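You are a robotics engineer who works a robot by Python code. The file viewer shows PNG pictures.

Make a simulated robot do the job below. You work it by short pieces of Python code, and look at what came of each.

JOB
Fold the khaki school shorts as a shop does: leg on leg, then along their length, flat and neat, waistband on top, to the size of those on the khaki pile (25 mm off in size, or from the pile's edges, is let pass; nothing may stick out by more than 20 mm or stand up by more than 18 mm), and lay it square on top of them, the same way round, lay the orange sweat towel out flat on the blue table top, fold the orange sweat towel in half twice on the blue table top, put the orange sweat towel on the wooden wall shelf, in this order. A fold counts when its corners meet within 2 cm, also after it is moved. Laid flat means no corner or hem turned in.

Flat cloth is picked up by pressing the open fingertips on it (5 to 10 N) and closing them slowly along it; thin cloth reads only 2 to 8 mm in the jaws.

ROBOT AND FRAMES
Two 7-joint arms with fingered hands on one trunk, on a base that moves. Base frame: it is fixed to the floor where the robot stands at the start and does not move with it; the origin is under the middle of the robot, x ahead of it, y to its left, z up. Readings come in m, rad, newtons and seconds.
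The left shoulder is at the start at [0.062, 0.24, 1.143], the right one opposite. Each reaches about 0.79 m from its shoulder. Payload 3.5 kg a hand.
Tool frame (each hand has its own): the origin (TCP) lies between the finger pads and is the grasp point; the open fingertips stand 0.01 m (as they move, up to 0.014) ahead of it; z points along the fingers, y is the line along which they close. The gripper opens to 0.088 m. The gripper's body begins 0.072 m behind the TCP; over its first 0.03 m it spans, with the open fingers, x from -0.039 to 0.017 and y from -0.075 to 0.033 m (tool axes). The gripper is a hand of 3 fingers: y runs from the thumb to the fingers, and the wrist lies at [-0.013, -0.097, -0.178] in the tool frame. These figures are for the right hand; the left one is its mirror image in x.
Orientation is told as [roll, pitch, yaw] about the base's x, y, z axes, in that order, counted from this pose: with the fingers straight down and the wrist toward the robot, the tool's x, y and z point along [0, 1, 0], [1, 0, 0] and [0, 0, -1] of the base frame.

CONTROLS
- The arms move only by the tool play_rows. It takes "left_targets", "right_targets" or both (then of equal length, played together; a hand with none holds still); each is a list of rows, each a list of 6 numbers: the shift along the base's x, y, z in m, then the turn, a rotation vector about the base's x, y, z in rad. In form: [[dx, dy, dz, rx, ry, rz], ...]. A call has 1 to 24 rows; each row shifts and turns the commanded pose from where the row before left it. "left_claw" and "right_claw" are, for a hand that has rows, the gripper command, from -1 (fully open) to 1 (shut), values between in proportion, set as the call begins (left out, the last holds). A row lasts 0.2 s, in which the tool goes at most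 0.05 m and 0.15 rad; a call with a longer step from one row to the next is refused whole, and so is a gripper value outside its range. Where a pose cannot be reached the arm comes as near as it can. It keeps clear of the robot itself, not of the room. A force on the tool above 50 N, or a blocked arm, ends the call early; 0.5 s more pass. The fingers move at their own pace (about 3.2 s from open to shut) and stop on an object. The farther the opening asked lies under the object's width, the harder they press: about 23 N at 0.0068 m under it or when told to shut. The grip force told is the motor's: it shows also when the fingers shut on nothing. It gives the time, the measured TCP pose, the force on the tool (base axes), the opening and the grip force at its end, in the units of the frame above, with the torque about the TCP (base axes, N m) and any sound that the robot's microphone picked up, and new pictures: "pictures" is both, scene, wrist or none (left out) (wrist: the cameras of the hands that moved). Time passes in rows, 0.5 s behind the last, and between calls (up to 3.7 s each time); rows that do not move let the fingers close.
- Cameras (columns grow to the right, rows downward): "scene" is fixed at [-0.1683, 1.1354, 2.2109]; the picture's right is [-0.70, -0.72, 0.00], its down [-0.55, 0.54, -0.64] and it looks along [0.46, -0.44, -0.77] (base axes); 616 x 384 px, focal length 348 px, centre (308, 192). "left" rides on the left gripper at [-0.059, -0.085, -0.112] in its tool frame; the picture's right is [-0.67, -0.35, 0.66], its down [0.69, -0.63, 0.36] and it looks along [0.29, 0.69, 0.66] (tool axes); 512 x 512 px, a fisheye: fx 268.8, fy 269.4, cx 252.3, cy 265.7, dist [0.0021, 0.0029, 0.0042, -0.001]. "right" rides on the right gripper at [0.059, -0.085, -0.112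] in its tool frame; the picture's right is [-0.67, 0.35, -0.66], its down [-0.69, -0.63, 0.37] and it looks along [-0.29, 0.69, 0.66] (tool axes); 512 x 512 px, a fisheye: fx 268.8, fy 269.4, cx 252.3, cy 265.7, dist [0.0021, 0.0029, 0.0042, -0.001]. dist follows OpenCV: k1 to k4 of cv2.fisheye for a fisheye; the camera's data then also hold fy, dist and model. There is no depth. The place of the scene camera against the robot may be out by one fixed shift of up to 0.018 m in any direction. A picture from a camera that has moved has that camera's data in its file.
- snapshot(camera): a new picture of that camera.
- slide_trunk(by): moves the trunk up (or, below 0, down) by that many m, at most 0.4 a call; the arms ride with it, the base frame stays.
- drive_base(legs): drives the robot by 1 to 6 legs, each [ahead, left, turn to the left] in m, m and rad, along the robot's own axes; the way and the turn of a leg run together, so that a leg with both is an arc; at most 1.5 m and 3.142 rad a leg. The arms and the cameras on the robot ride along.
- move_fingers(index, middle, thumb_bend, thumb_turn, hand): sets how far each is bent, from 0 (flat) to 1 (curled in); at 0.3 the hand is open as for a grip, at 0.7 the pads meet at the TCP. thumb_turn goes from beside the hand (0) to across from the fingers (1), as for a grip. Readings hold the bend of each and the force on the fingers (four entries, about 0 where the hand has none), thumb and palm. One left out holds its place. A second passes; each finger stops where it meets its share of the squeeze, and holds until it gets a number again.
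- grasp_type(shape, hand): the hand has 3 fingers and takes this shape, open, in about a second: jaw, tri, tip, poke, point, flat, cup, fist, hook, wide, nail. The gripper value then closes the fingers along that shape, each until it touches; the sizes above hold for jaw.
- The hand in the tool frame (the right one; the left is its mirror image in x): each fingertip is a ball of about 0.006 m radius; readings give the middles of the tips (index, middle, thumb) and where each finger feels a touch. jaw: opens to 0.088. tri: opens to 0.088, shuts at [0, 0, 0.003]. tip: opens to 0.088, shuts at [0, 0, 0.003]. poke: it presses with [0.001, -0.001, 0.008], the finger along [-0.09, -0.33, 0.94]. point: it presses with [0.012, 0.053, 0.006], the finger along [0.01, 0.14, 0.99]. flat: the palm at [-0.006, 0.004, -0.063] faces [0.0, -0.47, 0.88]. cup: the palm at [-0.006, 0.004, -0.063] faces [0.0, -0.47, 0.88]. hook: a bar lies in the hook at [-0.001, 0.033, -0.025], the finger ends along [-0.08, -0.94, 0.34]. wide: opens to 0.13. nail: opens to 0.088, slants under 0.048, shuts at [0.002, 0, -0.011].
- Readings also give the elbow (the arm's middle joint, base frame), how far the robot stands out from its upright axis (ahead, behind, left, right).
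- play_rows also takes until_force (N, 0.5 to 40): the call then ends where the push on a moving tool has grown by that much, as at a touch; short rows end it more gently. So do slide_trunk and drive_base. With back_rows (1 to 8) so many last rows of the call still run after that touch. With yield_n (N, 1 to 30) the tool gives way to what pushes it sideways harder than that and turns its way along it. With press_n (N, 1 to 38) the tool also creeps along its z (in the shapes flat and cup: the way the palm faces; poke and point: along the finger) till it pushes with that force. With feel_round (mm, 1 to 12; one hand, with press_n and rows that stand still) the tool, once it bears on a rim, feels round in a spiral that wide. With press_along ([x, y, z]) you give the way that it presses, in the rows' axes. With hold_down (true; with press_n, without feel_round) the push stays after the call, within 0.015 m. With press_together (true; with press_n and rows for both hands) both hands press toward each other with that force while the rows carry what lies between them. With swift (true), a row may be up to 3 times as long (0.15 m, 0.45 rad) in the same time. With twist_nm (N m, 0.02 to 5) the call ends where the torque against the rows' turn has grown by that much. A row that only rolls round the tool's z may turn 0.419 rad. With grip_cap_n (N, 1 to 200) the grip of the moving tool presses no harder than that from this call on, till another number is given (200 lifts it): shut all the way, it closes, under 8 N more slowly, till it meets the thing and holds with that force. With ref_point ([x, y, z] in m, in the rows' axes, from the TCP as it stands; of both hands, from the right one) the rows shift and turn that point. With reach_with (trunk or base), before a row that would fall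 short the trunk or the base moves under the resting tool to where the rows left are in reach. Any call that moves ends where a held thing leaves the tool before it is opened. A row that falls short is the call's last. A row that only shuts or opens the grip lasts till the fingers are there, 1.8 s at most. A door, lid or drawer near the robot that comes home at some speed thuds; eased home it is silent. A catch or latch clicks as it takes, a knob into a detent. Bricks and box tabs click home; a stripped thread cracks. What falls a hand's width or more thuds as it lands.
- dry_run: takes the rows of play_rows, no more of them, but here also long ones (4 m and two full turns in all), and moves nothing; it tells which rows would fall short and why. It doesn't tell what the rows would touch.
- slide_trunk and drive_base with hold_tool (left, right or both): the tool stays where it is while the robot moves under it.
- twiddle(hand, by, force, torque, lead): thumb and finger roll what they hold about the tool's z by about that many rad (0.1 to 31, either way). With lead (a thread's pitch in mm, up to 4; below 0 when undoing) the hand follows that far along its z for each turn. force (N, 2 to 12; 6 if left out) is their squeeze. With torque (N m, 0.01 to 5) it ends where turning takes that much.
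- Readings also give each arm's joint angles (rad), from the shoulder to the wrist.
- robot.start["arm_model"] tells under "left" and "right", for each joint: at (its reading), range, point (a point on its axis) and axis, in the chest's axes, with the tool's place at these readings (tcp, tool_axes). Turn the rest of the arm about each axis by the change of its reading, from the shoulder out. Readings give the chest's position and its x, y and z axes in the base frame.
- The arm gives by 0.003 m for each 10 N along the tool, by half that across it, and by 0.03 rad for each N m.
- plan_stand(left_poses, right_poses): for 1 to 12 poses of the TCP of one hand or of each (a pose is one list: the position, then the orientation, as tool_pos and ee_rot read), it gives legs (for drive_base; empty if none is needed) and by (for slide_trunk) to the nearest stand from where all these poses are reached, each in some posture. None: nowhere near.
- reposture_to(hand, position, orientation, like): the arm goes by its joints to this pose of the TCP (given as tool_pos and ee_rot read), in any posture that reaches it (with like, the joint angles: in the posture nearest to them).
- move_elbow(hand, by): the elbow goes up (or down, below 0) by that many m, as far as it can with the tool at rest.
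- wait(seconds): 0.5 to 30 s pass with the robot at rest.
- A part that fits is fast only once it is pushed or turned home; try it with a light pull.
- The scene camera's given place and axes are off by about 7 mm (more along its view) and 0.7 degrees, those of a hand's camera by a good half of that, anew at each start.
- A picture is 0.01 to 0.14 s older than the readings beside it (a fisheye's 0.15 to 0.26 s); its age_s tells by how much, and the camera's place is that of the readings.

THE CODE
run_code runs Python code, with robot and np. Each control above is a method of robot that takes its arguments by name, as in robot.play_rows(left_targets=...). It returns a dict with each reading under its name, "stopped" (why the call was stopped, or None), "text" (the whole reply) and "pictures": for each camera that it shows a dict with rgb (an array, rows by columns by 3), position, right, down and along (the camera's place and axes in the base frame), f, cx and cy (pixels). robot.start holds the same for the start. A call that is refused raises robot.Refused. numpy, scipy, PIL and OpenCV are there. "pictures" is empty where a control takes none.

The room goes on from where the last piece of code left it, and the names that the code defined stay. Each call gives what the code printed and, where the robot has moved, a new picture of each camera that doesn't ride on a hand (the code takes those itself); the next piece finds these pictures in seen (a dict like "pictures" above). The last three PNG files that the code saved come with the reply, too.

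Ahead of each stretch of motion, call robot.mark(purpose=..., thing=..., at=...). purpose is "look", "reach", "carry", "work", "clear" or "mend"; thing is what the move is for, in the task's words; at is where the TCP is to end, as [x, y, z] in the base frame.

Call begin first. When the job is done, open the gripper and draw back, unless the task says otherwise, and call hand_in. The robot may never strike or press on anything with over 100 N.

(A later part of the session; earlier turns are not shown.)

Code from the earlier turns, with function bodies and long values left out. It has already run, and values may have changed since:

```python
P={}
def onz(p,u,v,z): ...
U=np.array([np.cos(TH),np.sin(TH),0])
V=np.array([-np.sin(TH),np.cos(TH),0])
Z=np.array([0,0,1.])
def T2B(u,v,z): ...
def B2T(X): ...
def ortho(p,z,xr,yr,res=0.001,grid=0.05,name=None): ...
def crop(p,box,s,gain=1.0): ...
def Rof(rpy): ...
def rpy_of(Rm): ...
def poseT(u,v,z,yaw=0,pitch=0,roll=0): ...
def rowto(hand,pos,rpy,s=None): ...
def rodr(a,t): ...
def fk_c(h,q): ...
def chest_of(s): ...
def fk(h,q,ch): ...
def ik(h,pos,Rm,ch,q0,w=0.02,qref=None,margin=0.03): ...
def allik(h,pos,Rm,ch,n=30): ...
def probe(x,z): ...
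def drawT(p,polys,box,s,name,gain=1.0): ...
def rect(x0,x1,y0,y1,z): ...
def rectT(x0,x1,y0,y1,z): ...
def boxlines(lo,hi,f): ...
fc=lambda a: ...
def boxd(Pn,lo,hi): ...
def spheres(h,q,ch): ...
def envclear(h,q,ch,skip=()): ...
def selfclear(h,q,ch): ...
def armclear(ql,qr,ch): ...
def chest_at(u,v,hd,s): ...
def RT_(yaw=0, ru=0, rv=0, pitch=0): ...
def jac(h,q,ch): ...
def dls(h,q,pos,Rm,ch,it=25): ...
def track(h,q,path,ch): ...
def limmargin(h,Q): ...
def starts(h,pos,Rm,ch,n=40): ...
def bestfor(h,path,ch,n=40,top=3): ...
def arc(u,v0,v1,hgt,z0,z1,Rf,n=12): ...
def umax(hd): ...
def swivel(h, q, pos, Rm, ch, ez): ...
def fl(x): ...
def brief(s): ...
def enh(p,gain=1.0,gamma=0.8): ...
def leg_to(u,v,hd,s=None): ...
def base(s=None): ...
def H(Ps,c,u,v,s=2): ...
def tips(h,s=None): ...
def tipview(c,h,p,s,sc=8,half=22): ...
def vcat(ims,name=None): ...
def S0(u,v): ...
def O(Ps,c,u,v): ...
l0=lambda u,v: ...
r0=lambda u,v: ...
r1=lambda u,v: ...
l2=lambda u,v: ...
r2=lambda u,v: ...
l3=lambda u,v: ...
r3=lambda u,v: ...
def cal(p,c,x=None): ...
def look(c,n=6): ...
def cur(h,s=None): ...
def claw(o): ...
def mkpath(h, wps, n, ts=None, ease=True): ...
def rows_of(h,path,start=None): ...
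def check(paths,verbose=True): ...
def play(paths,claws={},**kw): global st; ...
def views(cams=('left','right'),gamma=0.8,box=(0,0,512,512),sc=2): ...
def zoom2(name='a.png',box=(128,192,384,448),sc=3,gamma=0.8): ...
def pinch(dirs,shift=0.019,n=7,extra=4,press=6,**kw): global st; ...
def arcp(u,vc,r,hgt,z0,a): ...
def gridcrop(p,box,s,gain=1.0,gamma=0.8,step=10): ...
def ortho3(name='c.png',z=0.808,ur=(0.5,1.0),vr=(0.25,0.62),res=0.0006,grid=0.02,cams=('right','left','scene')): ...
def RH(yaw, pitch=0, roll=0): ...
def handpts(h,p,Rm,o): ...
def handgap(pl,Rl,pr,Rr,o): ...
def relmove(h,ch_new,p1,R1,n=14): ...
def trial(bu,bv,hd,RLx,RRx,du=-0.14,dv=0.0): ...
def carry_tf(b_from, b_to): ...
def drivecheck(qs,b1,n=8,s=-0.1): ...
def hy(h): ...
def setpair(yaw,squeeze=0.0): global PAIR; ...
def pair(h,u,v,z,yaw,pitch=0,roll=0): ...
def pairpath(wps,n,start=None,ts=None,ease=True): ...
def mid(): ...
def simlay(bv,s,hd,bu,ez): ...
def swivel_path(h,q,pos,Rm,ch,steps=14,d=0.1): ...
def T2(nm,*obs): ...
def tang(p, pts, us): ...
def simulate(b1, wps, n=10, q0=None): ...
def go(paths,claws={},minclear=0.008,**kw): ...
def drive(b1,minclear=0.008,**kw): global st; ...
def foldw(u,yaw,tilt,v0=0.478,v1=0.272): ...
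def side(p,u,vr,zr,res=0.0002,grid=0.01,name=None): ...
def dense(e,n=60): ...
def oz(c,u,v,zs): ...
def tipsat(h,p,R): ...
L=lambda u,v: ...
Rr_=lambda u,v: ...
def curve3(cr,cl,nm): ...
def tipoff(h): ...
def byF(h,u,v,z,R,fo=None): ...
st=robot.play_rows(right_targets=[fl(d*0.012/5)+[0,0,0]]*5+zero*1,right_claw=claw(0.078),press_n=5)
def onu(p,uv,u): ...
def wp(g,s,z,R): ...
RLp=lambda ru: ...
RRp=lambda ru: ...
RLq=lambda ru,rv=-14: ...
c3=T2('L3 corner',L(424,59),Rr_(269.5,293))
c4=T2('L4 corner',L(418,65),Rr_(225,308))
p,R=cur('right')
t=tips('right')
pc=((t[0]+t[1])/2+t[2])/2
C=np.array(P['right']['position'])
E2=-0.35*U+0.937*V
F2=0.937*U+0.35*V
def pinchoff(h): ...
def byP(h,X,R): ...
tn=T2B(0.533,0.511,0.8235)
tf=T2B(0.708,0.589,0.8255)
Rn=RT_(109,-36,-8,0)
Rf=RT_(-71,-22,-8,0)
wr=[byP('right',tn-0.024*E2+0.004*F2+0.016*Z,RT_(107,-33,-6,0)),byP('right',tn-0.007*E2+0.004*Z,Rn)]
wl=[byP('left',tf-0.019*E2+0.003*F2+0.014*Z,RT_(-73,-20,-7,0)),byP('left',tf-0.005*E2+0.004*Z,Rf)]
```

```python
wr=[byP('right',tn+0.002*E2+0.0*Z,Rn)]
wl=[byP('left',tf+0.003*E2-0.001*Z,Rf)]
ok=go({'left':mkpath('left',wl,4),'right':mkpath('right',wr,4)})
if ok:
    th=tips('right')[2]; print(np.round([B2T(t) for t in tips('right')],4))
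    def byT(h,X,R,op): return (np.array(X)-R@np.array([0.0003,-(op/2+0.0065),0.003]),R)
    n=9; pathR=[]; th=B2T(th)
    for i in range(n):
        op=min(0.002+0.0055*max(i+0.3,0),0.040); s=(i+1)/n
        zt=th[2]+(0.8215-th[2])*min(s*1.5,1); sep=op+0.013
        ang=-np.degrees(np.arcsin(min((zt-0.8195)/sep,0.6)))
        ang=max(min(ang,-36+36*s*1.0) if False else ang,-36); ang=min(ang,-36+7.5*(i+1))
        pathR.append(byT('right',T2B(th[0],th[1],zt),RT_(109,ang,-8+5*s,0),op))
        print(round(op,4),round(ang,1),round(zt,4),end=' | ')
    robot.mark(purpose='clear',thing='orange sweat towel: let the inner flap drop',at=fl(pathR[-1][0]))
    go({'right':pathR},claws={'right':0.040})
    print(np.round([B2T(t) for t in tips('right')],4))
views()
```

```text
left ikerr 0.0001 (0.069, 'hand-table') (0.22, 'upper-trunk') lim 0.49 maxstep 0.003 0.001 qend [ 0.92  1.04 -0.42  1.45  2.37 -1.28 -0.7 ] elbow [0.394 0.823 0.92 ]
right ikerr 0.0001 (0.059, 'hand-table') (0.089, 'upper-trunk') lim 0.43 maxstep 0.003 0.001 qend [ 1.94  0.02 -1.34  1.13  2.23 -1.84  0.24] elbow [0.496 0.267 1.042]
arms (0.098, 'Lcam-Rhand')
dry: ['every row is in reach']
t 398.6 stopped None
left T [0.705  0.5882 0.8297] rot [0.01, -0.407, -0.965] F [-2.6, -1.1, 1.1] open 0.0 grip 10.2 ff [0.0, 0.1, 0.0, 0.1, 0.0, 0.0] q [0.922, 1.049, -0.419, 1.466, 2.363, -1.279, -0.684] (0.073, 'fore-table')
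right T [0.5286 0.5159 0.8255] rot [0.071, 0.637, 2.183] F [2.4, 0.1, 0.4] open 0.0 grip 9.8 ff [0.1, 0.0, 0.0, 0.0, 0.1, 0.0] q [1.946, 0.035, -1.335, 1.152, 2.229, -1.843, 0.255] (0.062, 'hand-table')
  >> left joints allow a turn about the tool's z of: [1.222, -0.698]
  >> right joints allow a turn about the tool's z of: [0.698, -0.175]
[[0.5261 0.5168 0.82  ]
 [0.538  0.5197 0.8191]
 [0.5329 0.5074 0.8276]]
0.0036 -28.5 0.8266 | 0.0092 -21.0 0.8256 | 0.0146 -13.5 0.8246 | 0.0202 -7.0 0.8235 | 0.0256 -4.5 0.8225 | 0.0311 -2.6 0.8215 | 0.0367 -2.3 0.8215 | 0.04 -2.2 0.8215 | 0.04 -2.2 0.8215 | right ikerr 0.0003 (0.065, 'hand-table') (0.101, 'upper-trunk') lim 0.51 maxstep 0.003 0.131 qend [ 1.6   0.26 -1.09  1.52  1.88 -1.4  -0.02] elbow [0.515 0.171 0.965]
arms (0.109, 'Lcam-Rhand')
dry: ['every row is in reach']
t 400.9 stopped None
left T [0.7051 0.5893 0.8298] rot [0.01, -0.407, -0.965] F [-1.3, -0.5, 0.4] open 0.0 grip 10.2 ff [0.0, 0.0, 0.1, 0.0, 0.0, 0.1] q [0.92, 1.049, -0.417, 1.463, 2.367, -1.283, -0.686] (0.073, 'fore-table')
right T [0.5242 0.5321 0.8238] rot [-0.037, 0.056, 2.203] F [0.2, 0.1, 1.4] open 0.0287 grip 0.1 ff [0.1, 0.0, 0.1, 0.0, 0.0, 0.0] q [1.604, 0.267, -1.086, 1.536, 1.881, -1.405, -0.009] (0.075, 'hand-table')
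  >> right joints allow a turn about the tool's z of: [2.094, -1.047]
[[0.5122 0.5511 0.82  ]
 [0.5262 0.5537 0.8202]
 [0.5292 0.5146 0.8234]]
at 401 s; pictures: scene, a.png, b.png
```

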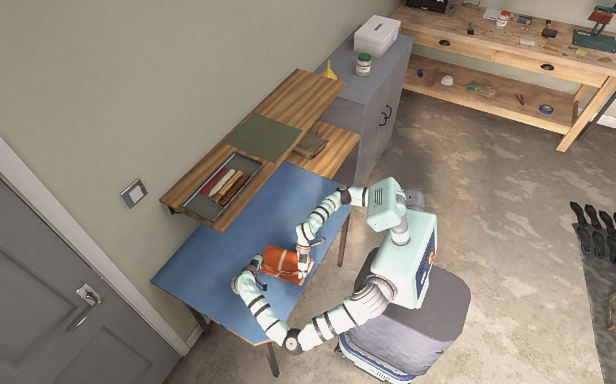

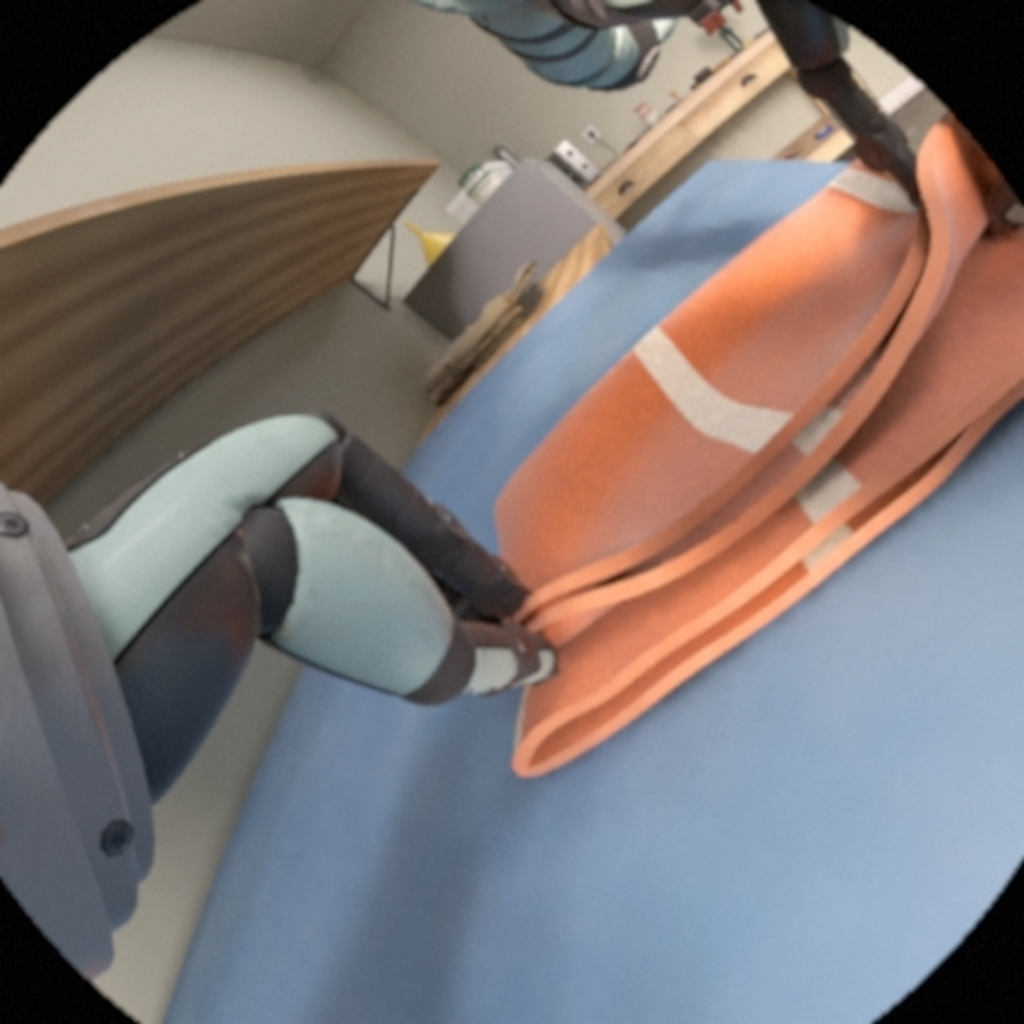

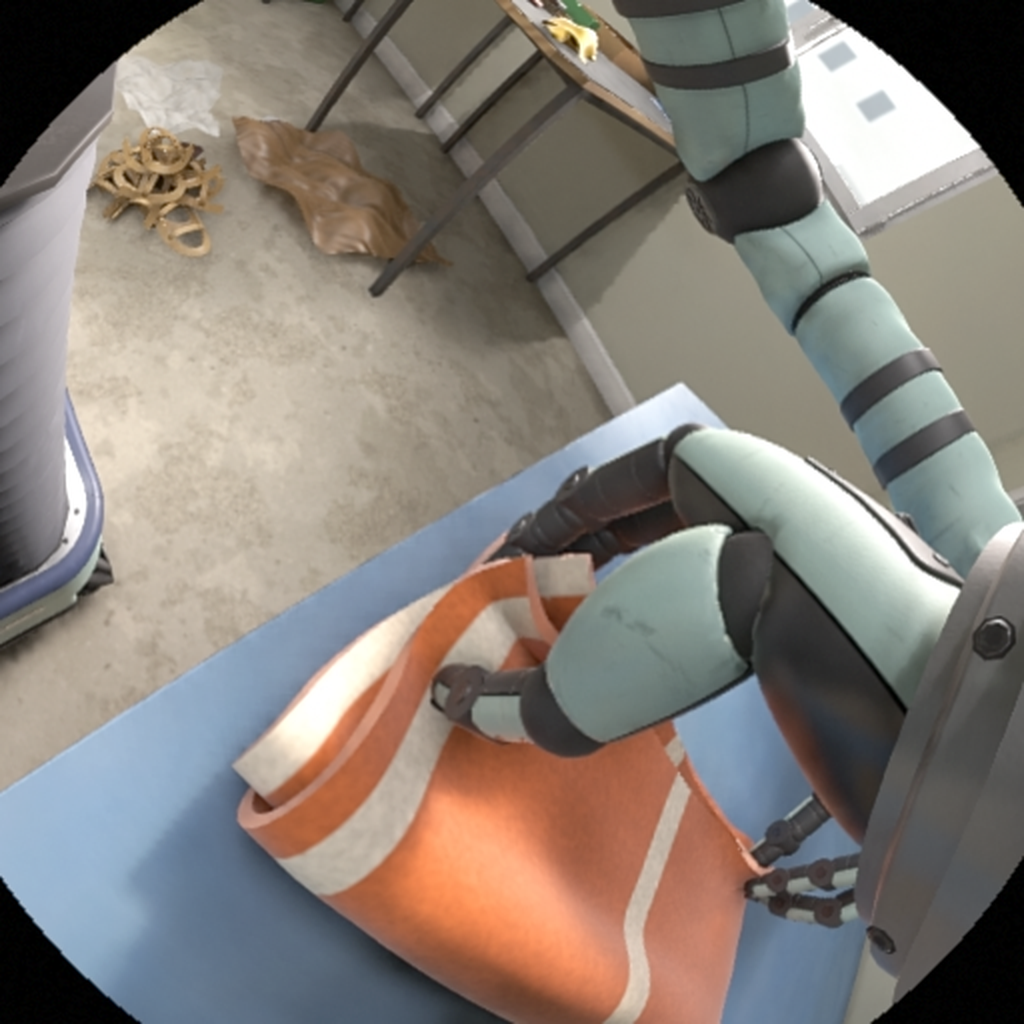

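```python
P['left']=look('left',10); P['right']=look('right',10)
gridcrop(P['right'],(110,245,330,455),5).save('a.png')
gridcrop(P['left'],(400,40,512,230),5).save('b.png')
ortho3('c.png',0.812,(0.48,0.80),(0.39,0.67),0.0005,0.02)
print(P['right'].keys()); print(st['text'][-600:])
```

```text
dict_keys(['position', 'right', 'down', 'along', 'f', 'cx', 'cy', 'fy', 'dist', 'model', 'age_s', 'rgb'])
 0.57, 0.59, 1.0]
right_finger forces: [0.1, 0.0, 0.1, 0.0, 0.0, 0.0]
right_fingertips: [[0.0053, 0.022, 0.0024], [-0.0088, 0.02, 0.0028], [0.001, -0.0181, 0.0014]]
right_joint angles: [1.604, 0.267, -1.086, 1.536, 1.881, -1.405, -0.009]
right_elbow: [0.438, 0.315, 0.967]
right joints allow a turn about the tool's z of: [2.094, -1.047]
trunk travel left (down, up): [-0.124, 0.331]
robot x, y, heading: [-0.0072, 0.3752, 0.302]
stands out: [0.63, 0.26, 0.54, 0.3]
chest position: [0.0472, 0.3976, 1.0374]
chest axes: [[0.9148, 0.2841, -0.2871], [-0.2971, 0.9549, -0.0016], [0.2737, 0.0868, 0.9579]]
at 401 s; pictures: a.png, b.png, c.png
```

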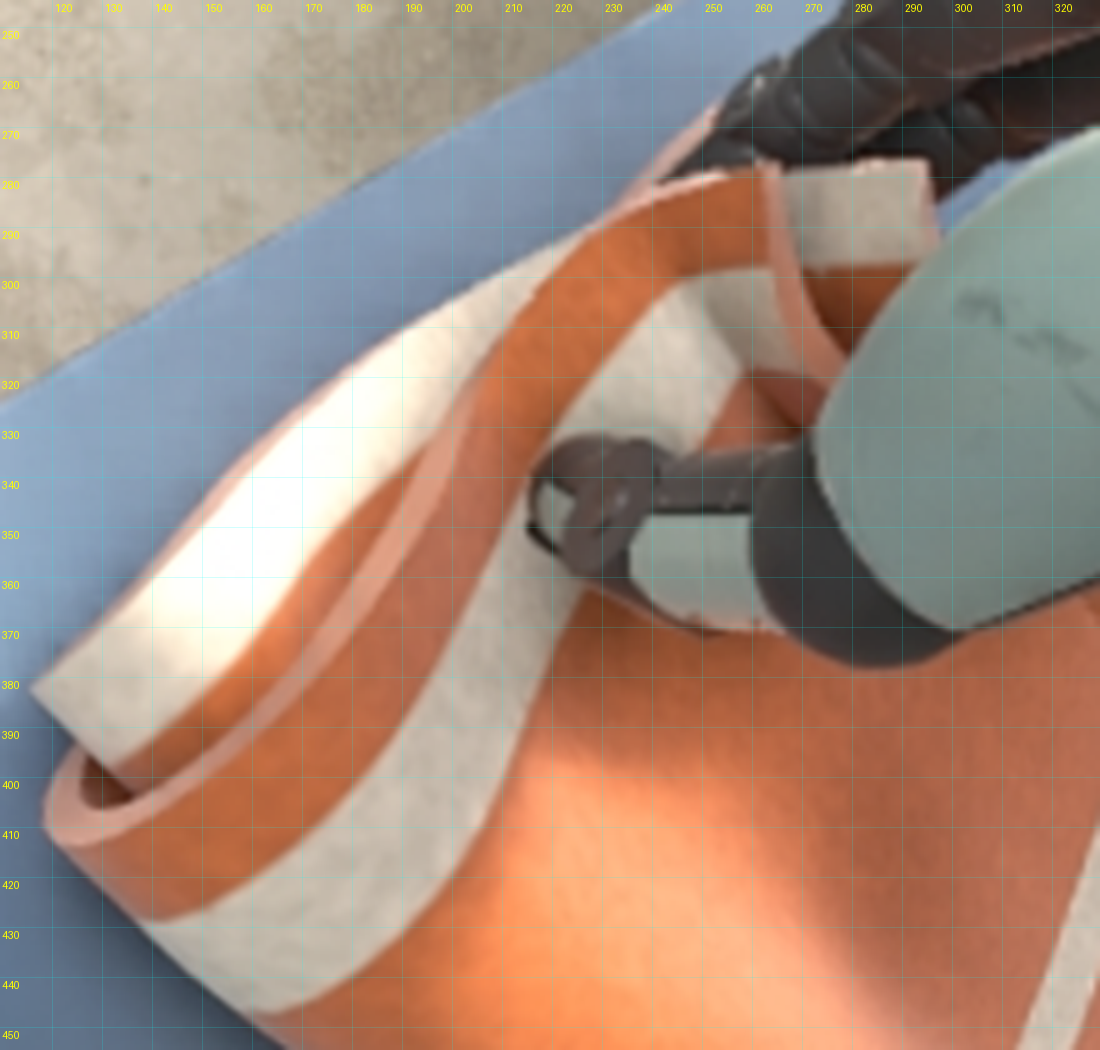

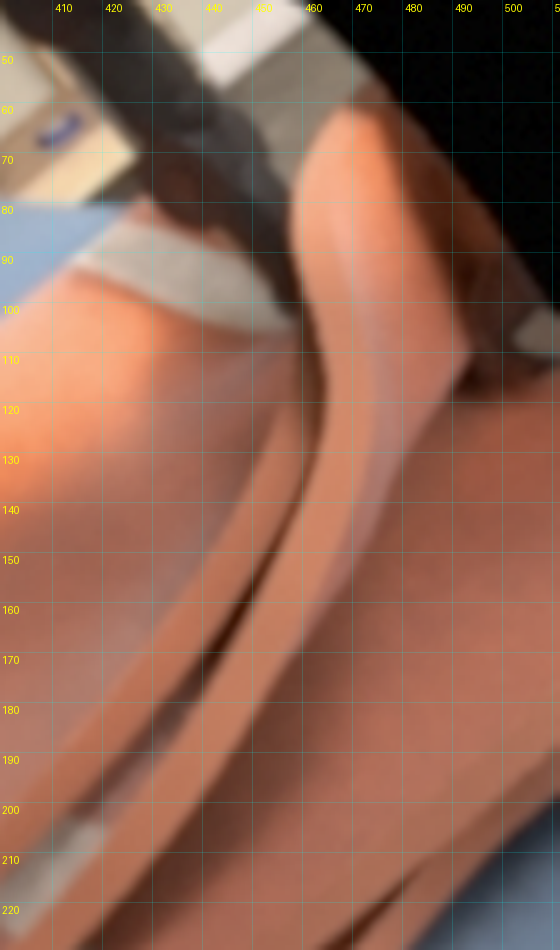

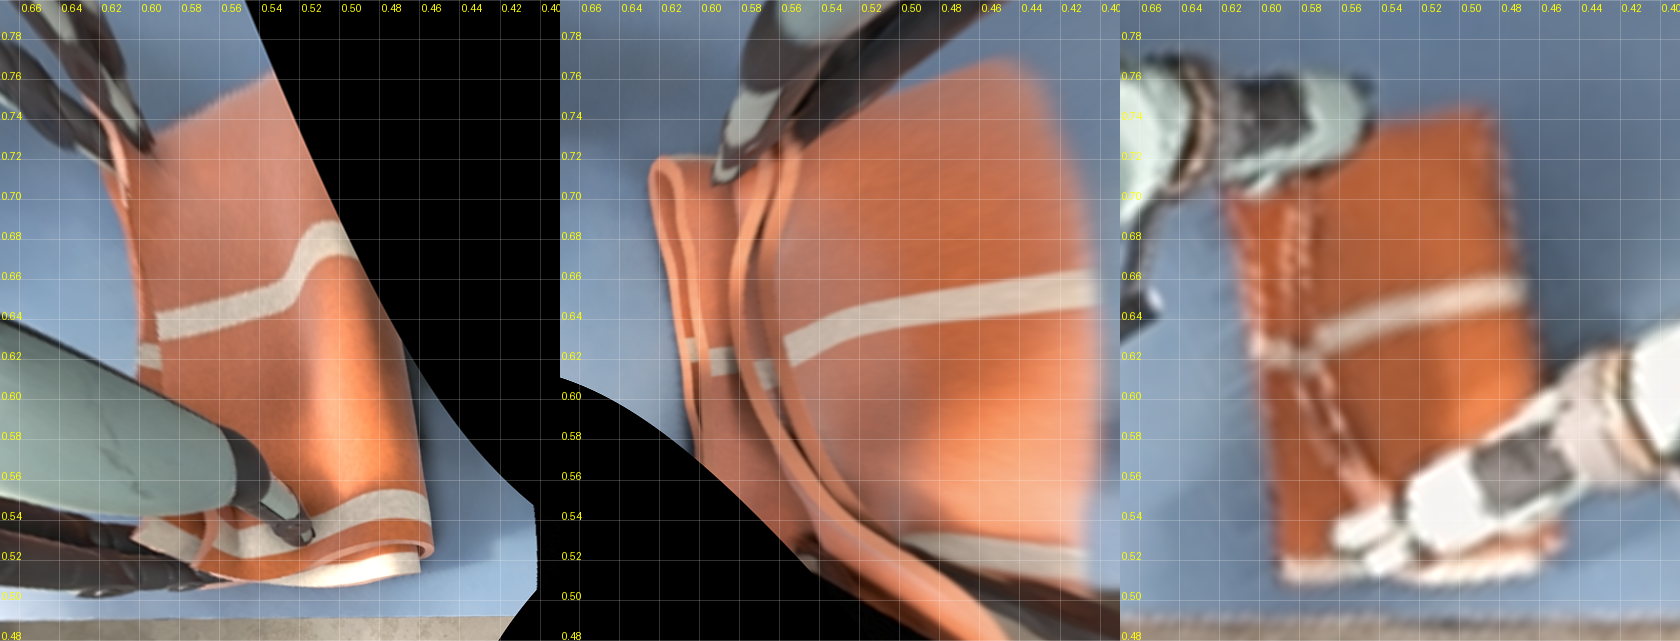

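```python
for nm,pts,us in [('L3',[(178,320),(203,302),(226,290),(243,281),(265,279),(294,277)],(0.506,0.509,0.512)),('L4',[(190,347),(204,322),(222,296),(238,283),(263,277)],(0.509,0.512,0.515))]:
  for u0 in us:
    X=np.array([B2T(onu(P['right'],q,u0)) for q in pts]); L_=np.sum(np.linalg.norm(np.diff(X,axis=0),axis=1))
    print(nm,u0,np.round(X[:,1:],3).tolist(),'lands',round(X[0,1]+L_,4))
print(np.round(B2T(np.array(P['right']['position'])),3))
T2('L3 corner',L(471,62),Rr_(294,277))
T2('L4 mid stripe a',H(P,'left',792,415),H(P,'right',679,772)); T2('L4 mid stripe b',H(P,'left',754,453),H(P,'right',691,790))
T2('L3 mid stripe a',H(P,'left',843,415),H(P,'right',676,735)); T2('L3 mid stripe b',H(P,'left',811,452),H(P,'right',686,757))
P['scene']=look('scene',10)
ortho(enh(P['scene'],1,0.9),0.808,(0.48,0.66),(0.43,0.63),res=0.00025,grid=0.01,name='a.png')
```

```text
L3 0.506 [[0.5, 0.82], [0.518, 0.818], [0.526, 0.83], [0.532, 0.838], [0.517, 0.865], [0.505, 0.887]] lands 0.5987
L3 0.509 [[0.511, 0.798], [0.533, 0.795], [0.542, 0.81], [0.549, 0.819], [0.532, 0.852], [0.517, 0.878]] lands 0.6289
L3 0.512 [[0.522, 0.776], [0.548, 0.773], [0.558, 0.789], [0.566, 0.801], [0.546, 0.838], [0.529, 0.869]] lands 0.6591
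L4 0.509 [[0.477, 0.862], [0.496, 0.845], [0.53, 0.819], [0.549, 0.815], [0.538, 0.845]] lands 0.5976
L4 0.512 [[0.483, 0.85], [0.505, 0.831], [0.544, 0.801], [0.566, 0.795], [0.553, 0.831]] lands 0.6227
L4 0.515 [[0.488, 0.839], [0.514, 0.816], [0.559, 0.782], [0.584, 0.776], [0.569, 0.816]] lands 0.6479
[0.491 0.443 0.934]
L3 corner [0.524 0.55  0.849] [0.0063 0.0063]
L4 mid stripe a [0.616 0.575 0.825] [0.0002 0.0002]
L4 mid stripe b [0.629 0.578 0.824] [0.0003 0.0003]
L3 mid stripe a [0.606 0.586 0.824] [0.0004 0.0004]
L3 mid stripe b [0.618 0.587 0.822] [0.0006 0.0006]
at 401 s; pictures: a.png
```

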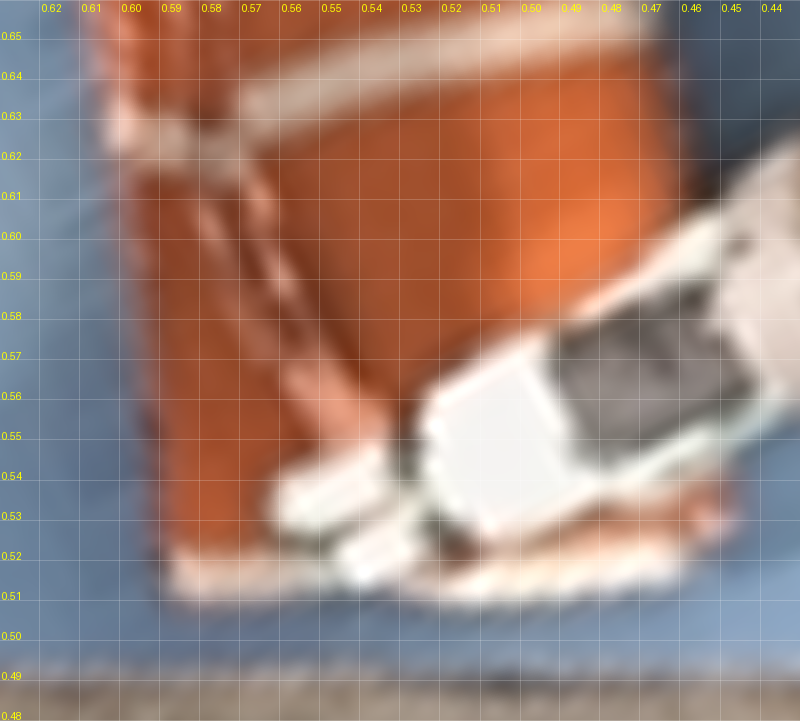

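```python
w=[byT('right',T2B(0.529,0.520,0.8275),RT_(106,0,-3,0),0.04),byT('right',T2B(0.527,0.546,0.827),RT_(96,2,-3,0),0.04)]
robot.mark(purpose='work',thing='orange sweat towel: lay the near flaps down',at=fl(w[-1][0]))
go({'right':mkpath('right',w,9,ts=[0.25,1])})
print(np.round([B2T(t) for t in tips('right')],4))
views()
```

```text
right ikerr 0.0003 (0.075, 'hand-table') (0.126, 'upper-trunk') lim 0.60 maxstep 0.006 0.035 qend [ 1.61  0.2  -1.1   1.52  1.65 -1.27  0.23] elbow [0.511 0.188 0.963]
arms (0.081, 'Lcam-Rfing')
dry: ['every row is in reach']
t 403.2 stopped None
left T [0.7052 0.5892 0.8298] rot [0.01, -0.407, -0.965] F [-1.1, -0.6, 0.4] open 0.0 grip 10.1 ff [0.1, 0.0, 0.1, 0.0, 0.0, 0.0] q [0.922, 1.049, -0.417, 1.463, 2.367, -1.283, -0.686] (0.073, 'fore-table')
right T [0.5241 0.5725 0.8302] rot [-0.052, -0.031, 1.983] F [0.5, -1.0, 1.3] open 0.0275 grip 0.4 ff [0.0, 0.1, 0.1, 0.0, 0.1, 0.0] q [1.609, 0.208, -1.096, 1.534, 1.655, -1.265, 0.232] (0.081, 'hand-table')
  >> right joints allow a turn about the tool's z of: [1.745, -1.047]
[[0.5165 0.5939 0.8282]
 [0.5315 0.593  0.8288]
 [0.5255 0.5534 0.8267]]
at 403 s; pictures: scene, a.png, b.png
```

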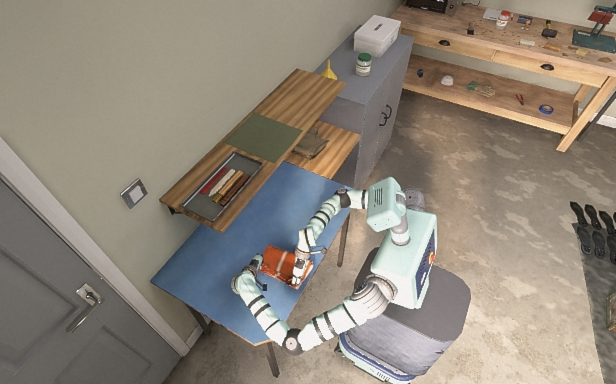

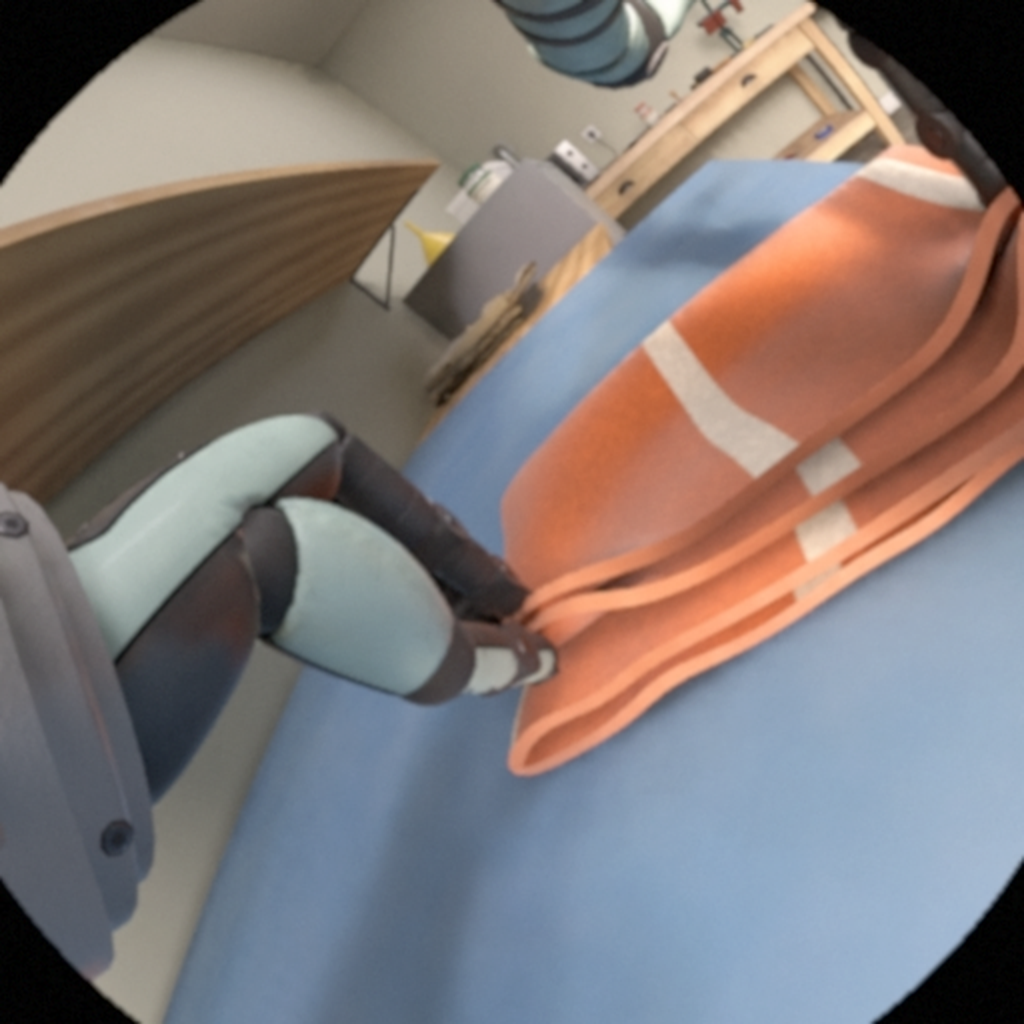

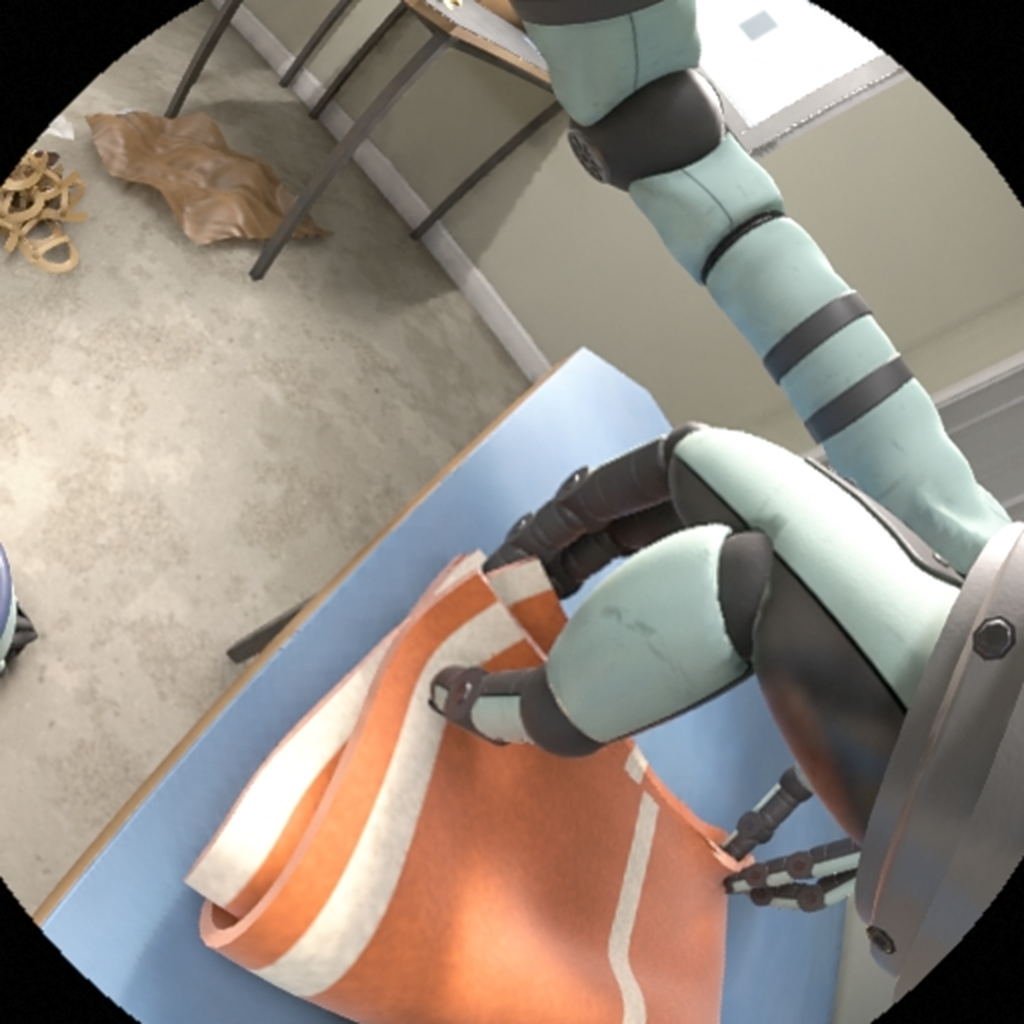

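```python
P['left']=look('left',10); P['right']=look('right',10)
gridcrop(P['right'],(180,255,300,375),8).save('a.png')
ortho3('c.png',0.812,(0.48,0.80),(0.41,0.69),0.0005,0.02)
print(st['right_bend'],st['right_fingertips'],st['right_shape'])
oz('right',240,275,[0.808,0.811]); oz('right',233,276,[0.803])
oz('right',241,286,[0.824,0.83,0.836]); oz('right',268,279,[0.826,0.832,0.838])
T2('L4 mid stripe a',H(P,'left',797,444),H(P,'right',645,791)); T2('L4 mid stripe b',H(P,'left',757,478),H(P,'right',658,808))
T2('L3 mid stripe a',H(P,'left',860,462),H(P,'right',636,745)); T2('L3 mid stripe b',H(P,'left',812,494),H(P,'right',647,764))
```

```text
[0.56, 0.58, 0.58, 1.0] [[0.0053, 0.022, 0.0024], [-0.0095, 0.0195, 0.0025], [0.0008, -0.0192, 0.0029]] jaw
right (240, 275) [(np.float64(0.5162), np.float64(0.6144), np.float64(0.808)), (np.float64(0.5151), np.float64(0.6112), np.float64(0.811))]
right (233, 276) [(np.float64(0.5143), np.float64(0.6134), np.float64(0.803))]
right (241, 286) [(np.float64(0.5151), np.float64(0.5924), np.float64(0.824)), (np.float64(0.5127), np.float64(0.5864), np.float64(0.83)), (np.float64(0.5103), np.float64(0.5804), np.float64(0.836))]
right (268, 279) [(np.float64(0.5271), np.float64(0.614), np.float64(0.826)), (np.float64(0.524), np.float64(0.6067), np.float64(0.832)), (np.float64(0.5208), np.float64(0.5994), np.float64(0.838))]
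L4 mid stripe a [0.619 0.585 0.824] [0.0002 0.0002]
L4 mid stripe b [0.632 0.584 0.823] [0.0001 0.0001]
L3 mid stripe a [0.609 0.599 0.821] [0.0006 0.0006]
L3 mid stripe b [0.621 0.598 0.82 ] [0.0011 0.0011]
at 403 s; pictures: a.png, c.png
```

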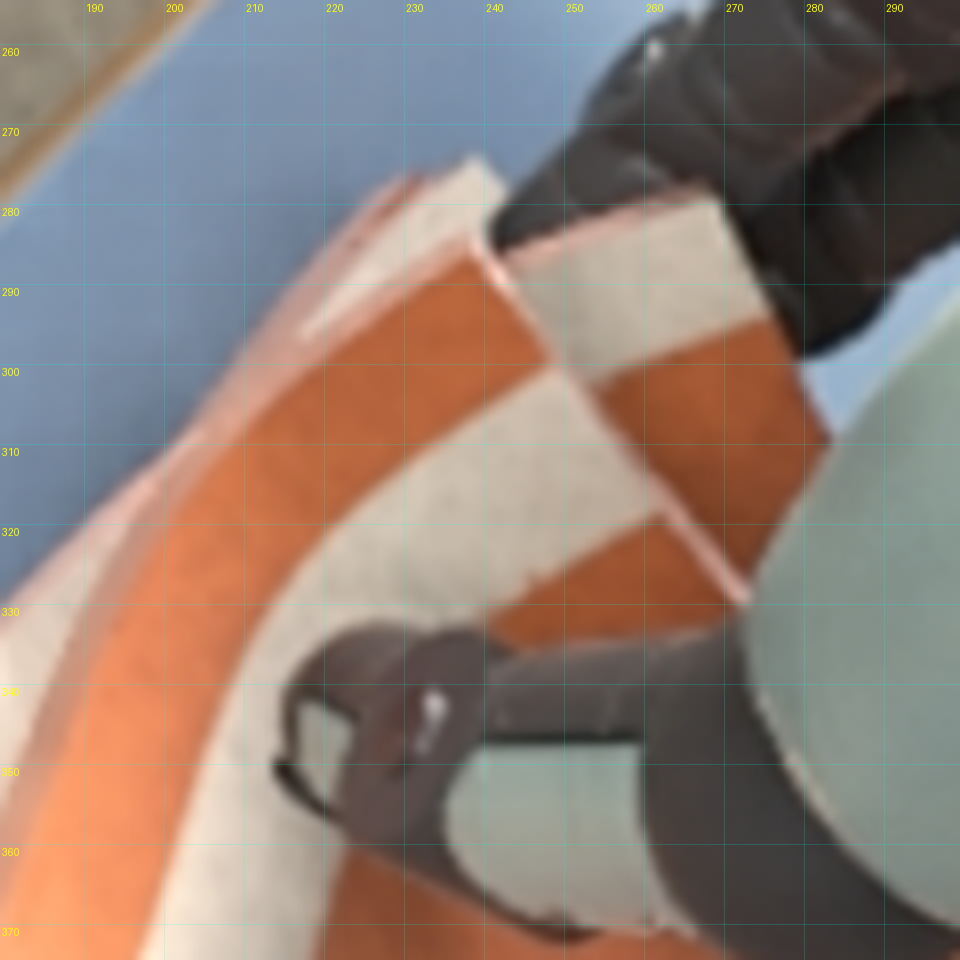

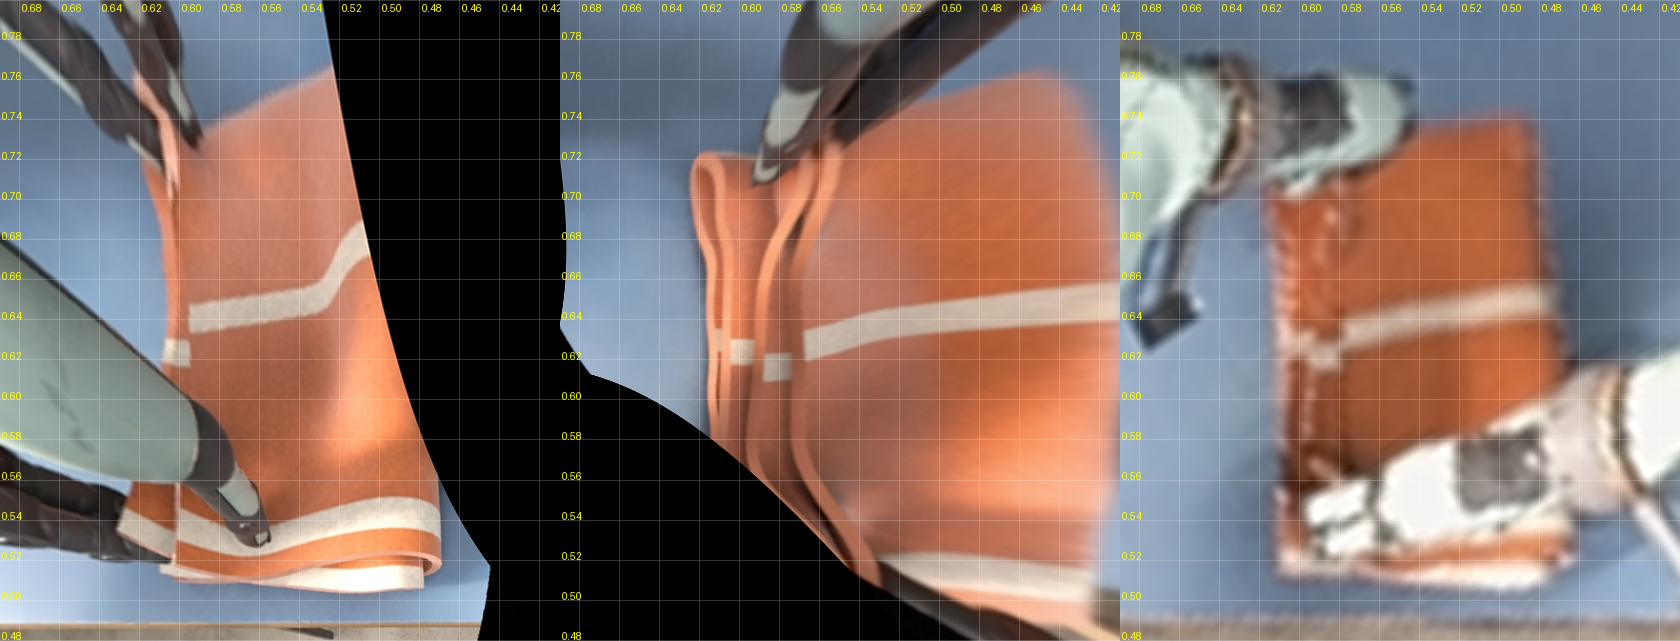

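```python
w=[byP('right',T2B(0.5245,0.5695,0.828),RT_(92,14,-3,0))]
p1=T2B(0.5245,0.5695,0.828)-w[0][1]@np.array([0,0,0.003])
path=mkpath('right',[(p1,w[0][1])],6,ease=False); path=path+[path[-1]]*2
robot.mark(purpose='reach',thing='orange sweat towel: both top layers at the near corner',at=fl(p1))
go({'right':path},claws={'right':0.0},grip_cap_n=10)
print(np.round([B2T(t) for t in tips('right')],4))
P['left']=look('left',6); P['right']=look('right',10)
gridcrop(P['right'],(180,235,320,375),7).save('a.png')
crop(enh(P['right'],1,0.8),(0,0,512,512),2).save('b.png')
```

```text
right ikerr 0.0003 (0.059, 'fore-table') (0.128, 'upper-trunk') lim 0.62 maxstep 0.001 0.037 qend [ 1.45  0.27 -1.04  1.67  1.46 -1.09  0.22] elbow [0.502 0.153 0.922]
arms (0.083, 'Lcam-Rfing')
dry: ['every row is in reach']
t 405.0 stopped None
left T [0.7052 0.5893 0.8298] rot [0.01, -0.407, -0.965] F [-1.2, -0.6, 0.5] open 0.0 grip 10.0 ff [0.0, 0.0, 0.1, 0.1, 0.1, 0.0] q [0.92, 1.047, -0.419, 1.461, 2.367, -1.283, -0.688] (0.072, 'hand-table')
right T [0.5246 0.5684 0.8309] rot [-0.065, -0.246, 1.922] F [-1.0, 1.1, -0.1] open 0.0136 grip 10.6 ff [0.0, 0.1, 0.0, 0.0, 0.0, 0.0] q [1.429, 0.271, -1.025, 1.684, 1.445, -1.105, 0.223] (0.055, 'fore-table')
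  >> left_mean force: [-1.13, -0.55, 0.49]
  >> right_mean force: [-0.58, 1.37, -0.13]
  >> right joints allow a turn about the tool's z of: [1.571, -1.571]
[[0.5194 0.5798 0.8315]
 [0.5333 0.5802 0.8306]
 [0.5237 0.5643 0.8296]]
at 406 s; pictures: scene, a.png, b.png
```

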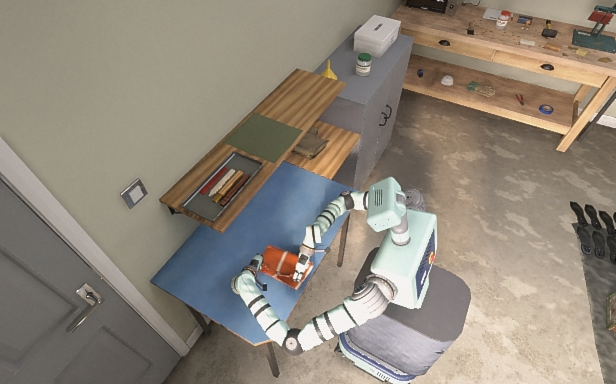

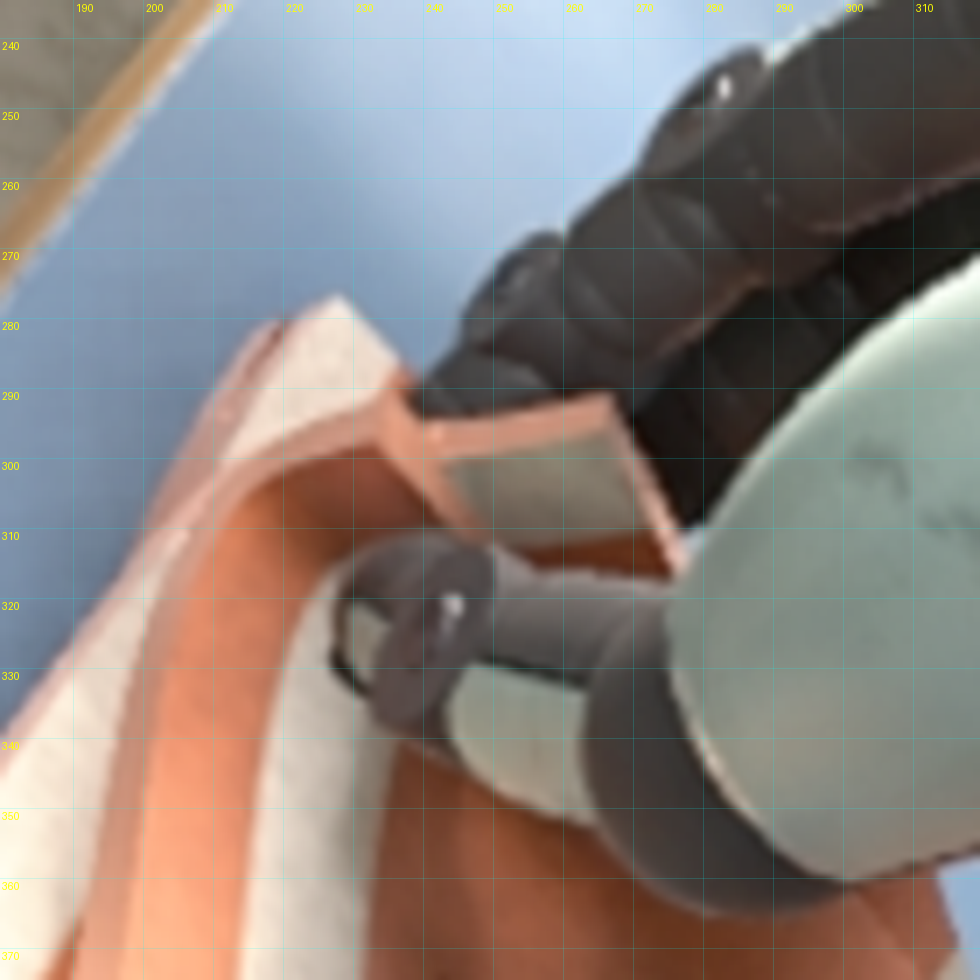

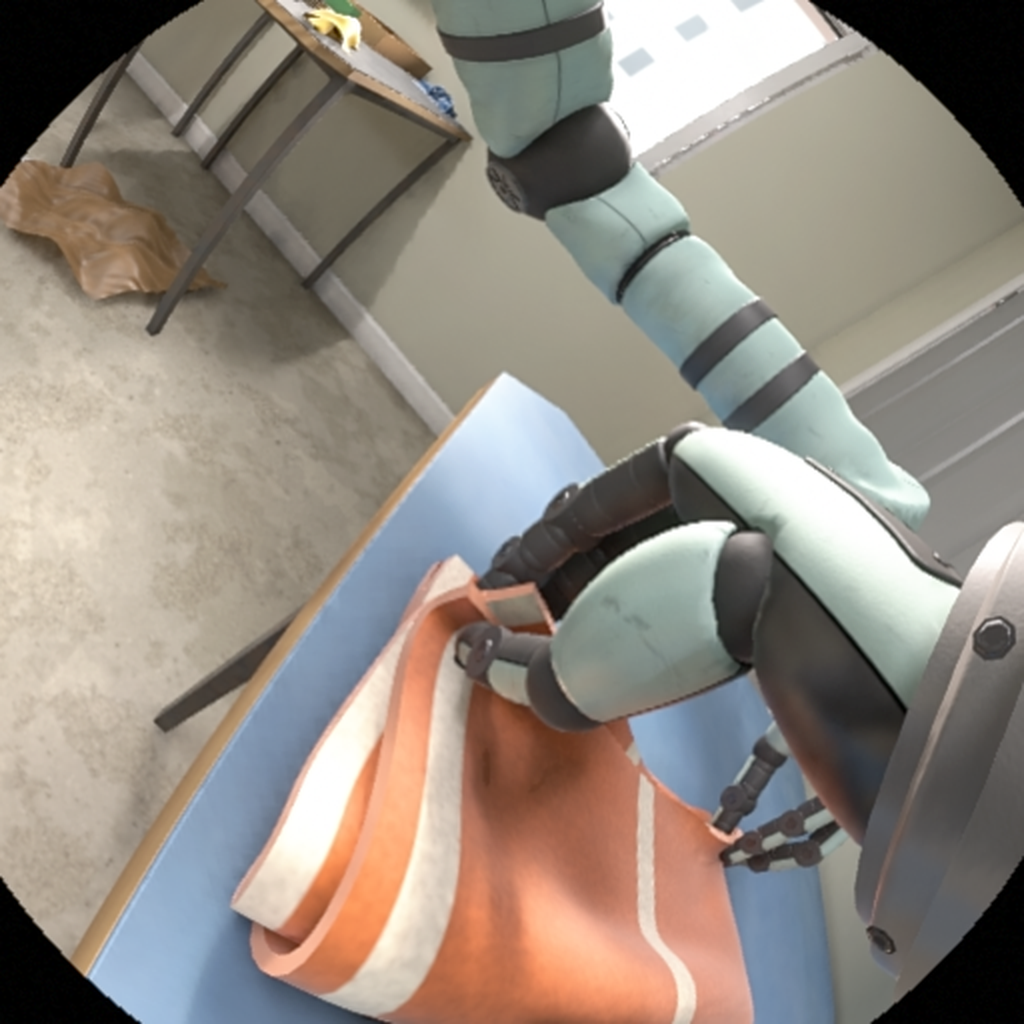

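```python
oz('right',228,277,[0.808,0.811]); oz('right',219,280,[0.803])
def pc(h): t=tips(h); return ((t[0]+t[1])/2+t[2])/2
print(np.round(B2T(pc('right')),4),np.round(B2T(pc('left')),4))
Rn=RT_(92,-30,-3,0); Rf=RT_(-86,-24,-8,0)
wr=[byP('right',T2B(0.5255,0.575,0.839),RT_(92,-2,-3,0)),byP('right',T2B(0.527,0.584,0.837),RT_(92,-20,-3,0)),byP('right',T2B(0.5275,0.588,0.828),Rn)]
wl=[byP('left',T2B(0.7065,0.597,0.836),RT_(-76,-22,-8,0)),byP('left',T2B(0.7075,0.605,0.835),RT_(-83,-24,-8,0)),byP('left',T2B(0.708,0.608,0.8265),Rf)]
robot.mark(purpose='work',thing='orange sweat towel: bring the top edge onto the lower corners',at=fl(wr[-1][0]))
go({'left':mkpath('left',wl,12,ts=[0.35,0.72,1]),'right':mkpath('right',wr,12,ts=[0.35,0.72,1])})
views()
```

```text
right (228, 277) [(np.float64(0.517), np.float64(0.617), np.float64(0.808)), (np.float64(0.5155), np.float64(0.6126), np.float64(0.811))]
right (219, 280) [(np.float64(0.5141), np.float64(0.6133), np.float64(0.803))]
[0.525  0.5721 0.8303] [0.7069 0.5921 0.8251]
left ikerr 0.0003 (0.066, 'cam-table') (0.215, 'upper-trunk') lim 0.29 maxstep 0.003 0.037 qend [ 0.99  0.99 -0.4   1.26  2.57 -1.6  -0.91] elbow [0.411 0.808 0.922]
right ikerr 0.0000 (0.063, 'fore-table') (0.066, 'upper-trunk') lim 0.25 maxstep 0.003 0.092 qend [ 1.96 -0.15 -1.23  0.9   2.02 -1.75  0.38] elbow [0.468 0.311 1.034]
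arms (0.091, 'Lcam-Rfing')
dry: ['every row is in reach']
t 409.2 stopped None
left T [0.7052 0.6055 0.8305] rot [0.117, -0.429, -1.246] F [0.5, -1.4, 1.2] open 0.0 grip 9.8 ff [0.0, 0.0, 0.1, 0.1, 0.1, 0.0] q [0.984, 0.993, -0.396, 1.274, 2.566, -1.587, -0.895] (0.068, 'fore-table')
right T [0.5267 0.5834 0.8361] rot [-0.042, 0.436, 1.892] F [0.9, -0.9, -1.7] open 0.0101 grip 10.6 ff [0.0, 0.1, 0.0, 0.1, 0.1, 0.0] q [1.934, -0.051, -1.23, 1.077, 1.988, -1.653, 0.403] (0.081, 'hand-table')
  >> left joints allow a turn about the tool's z of: [0.873, -1.047]
  >> right joints allow a turn about the tool's z of: [0.349, 0.0]
at 409 s; pictures: scene, a.png, b.png
```

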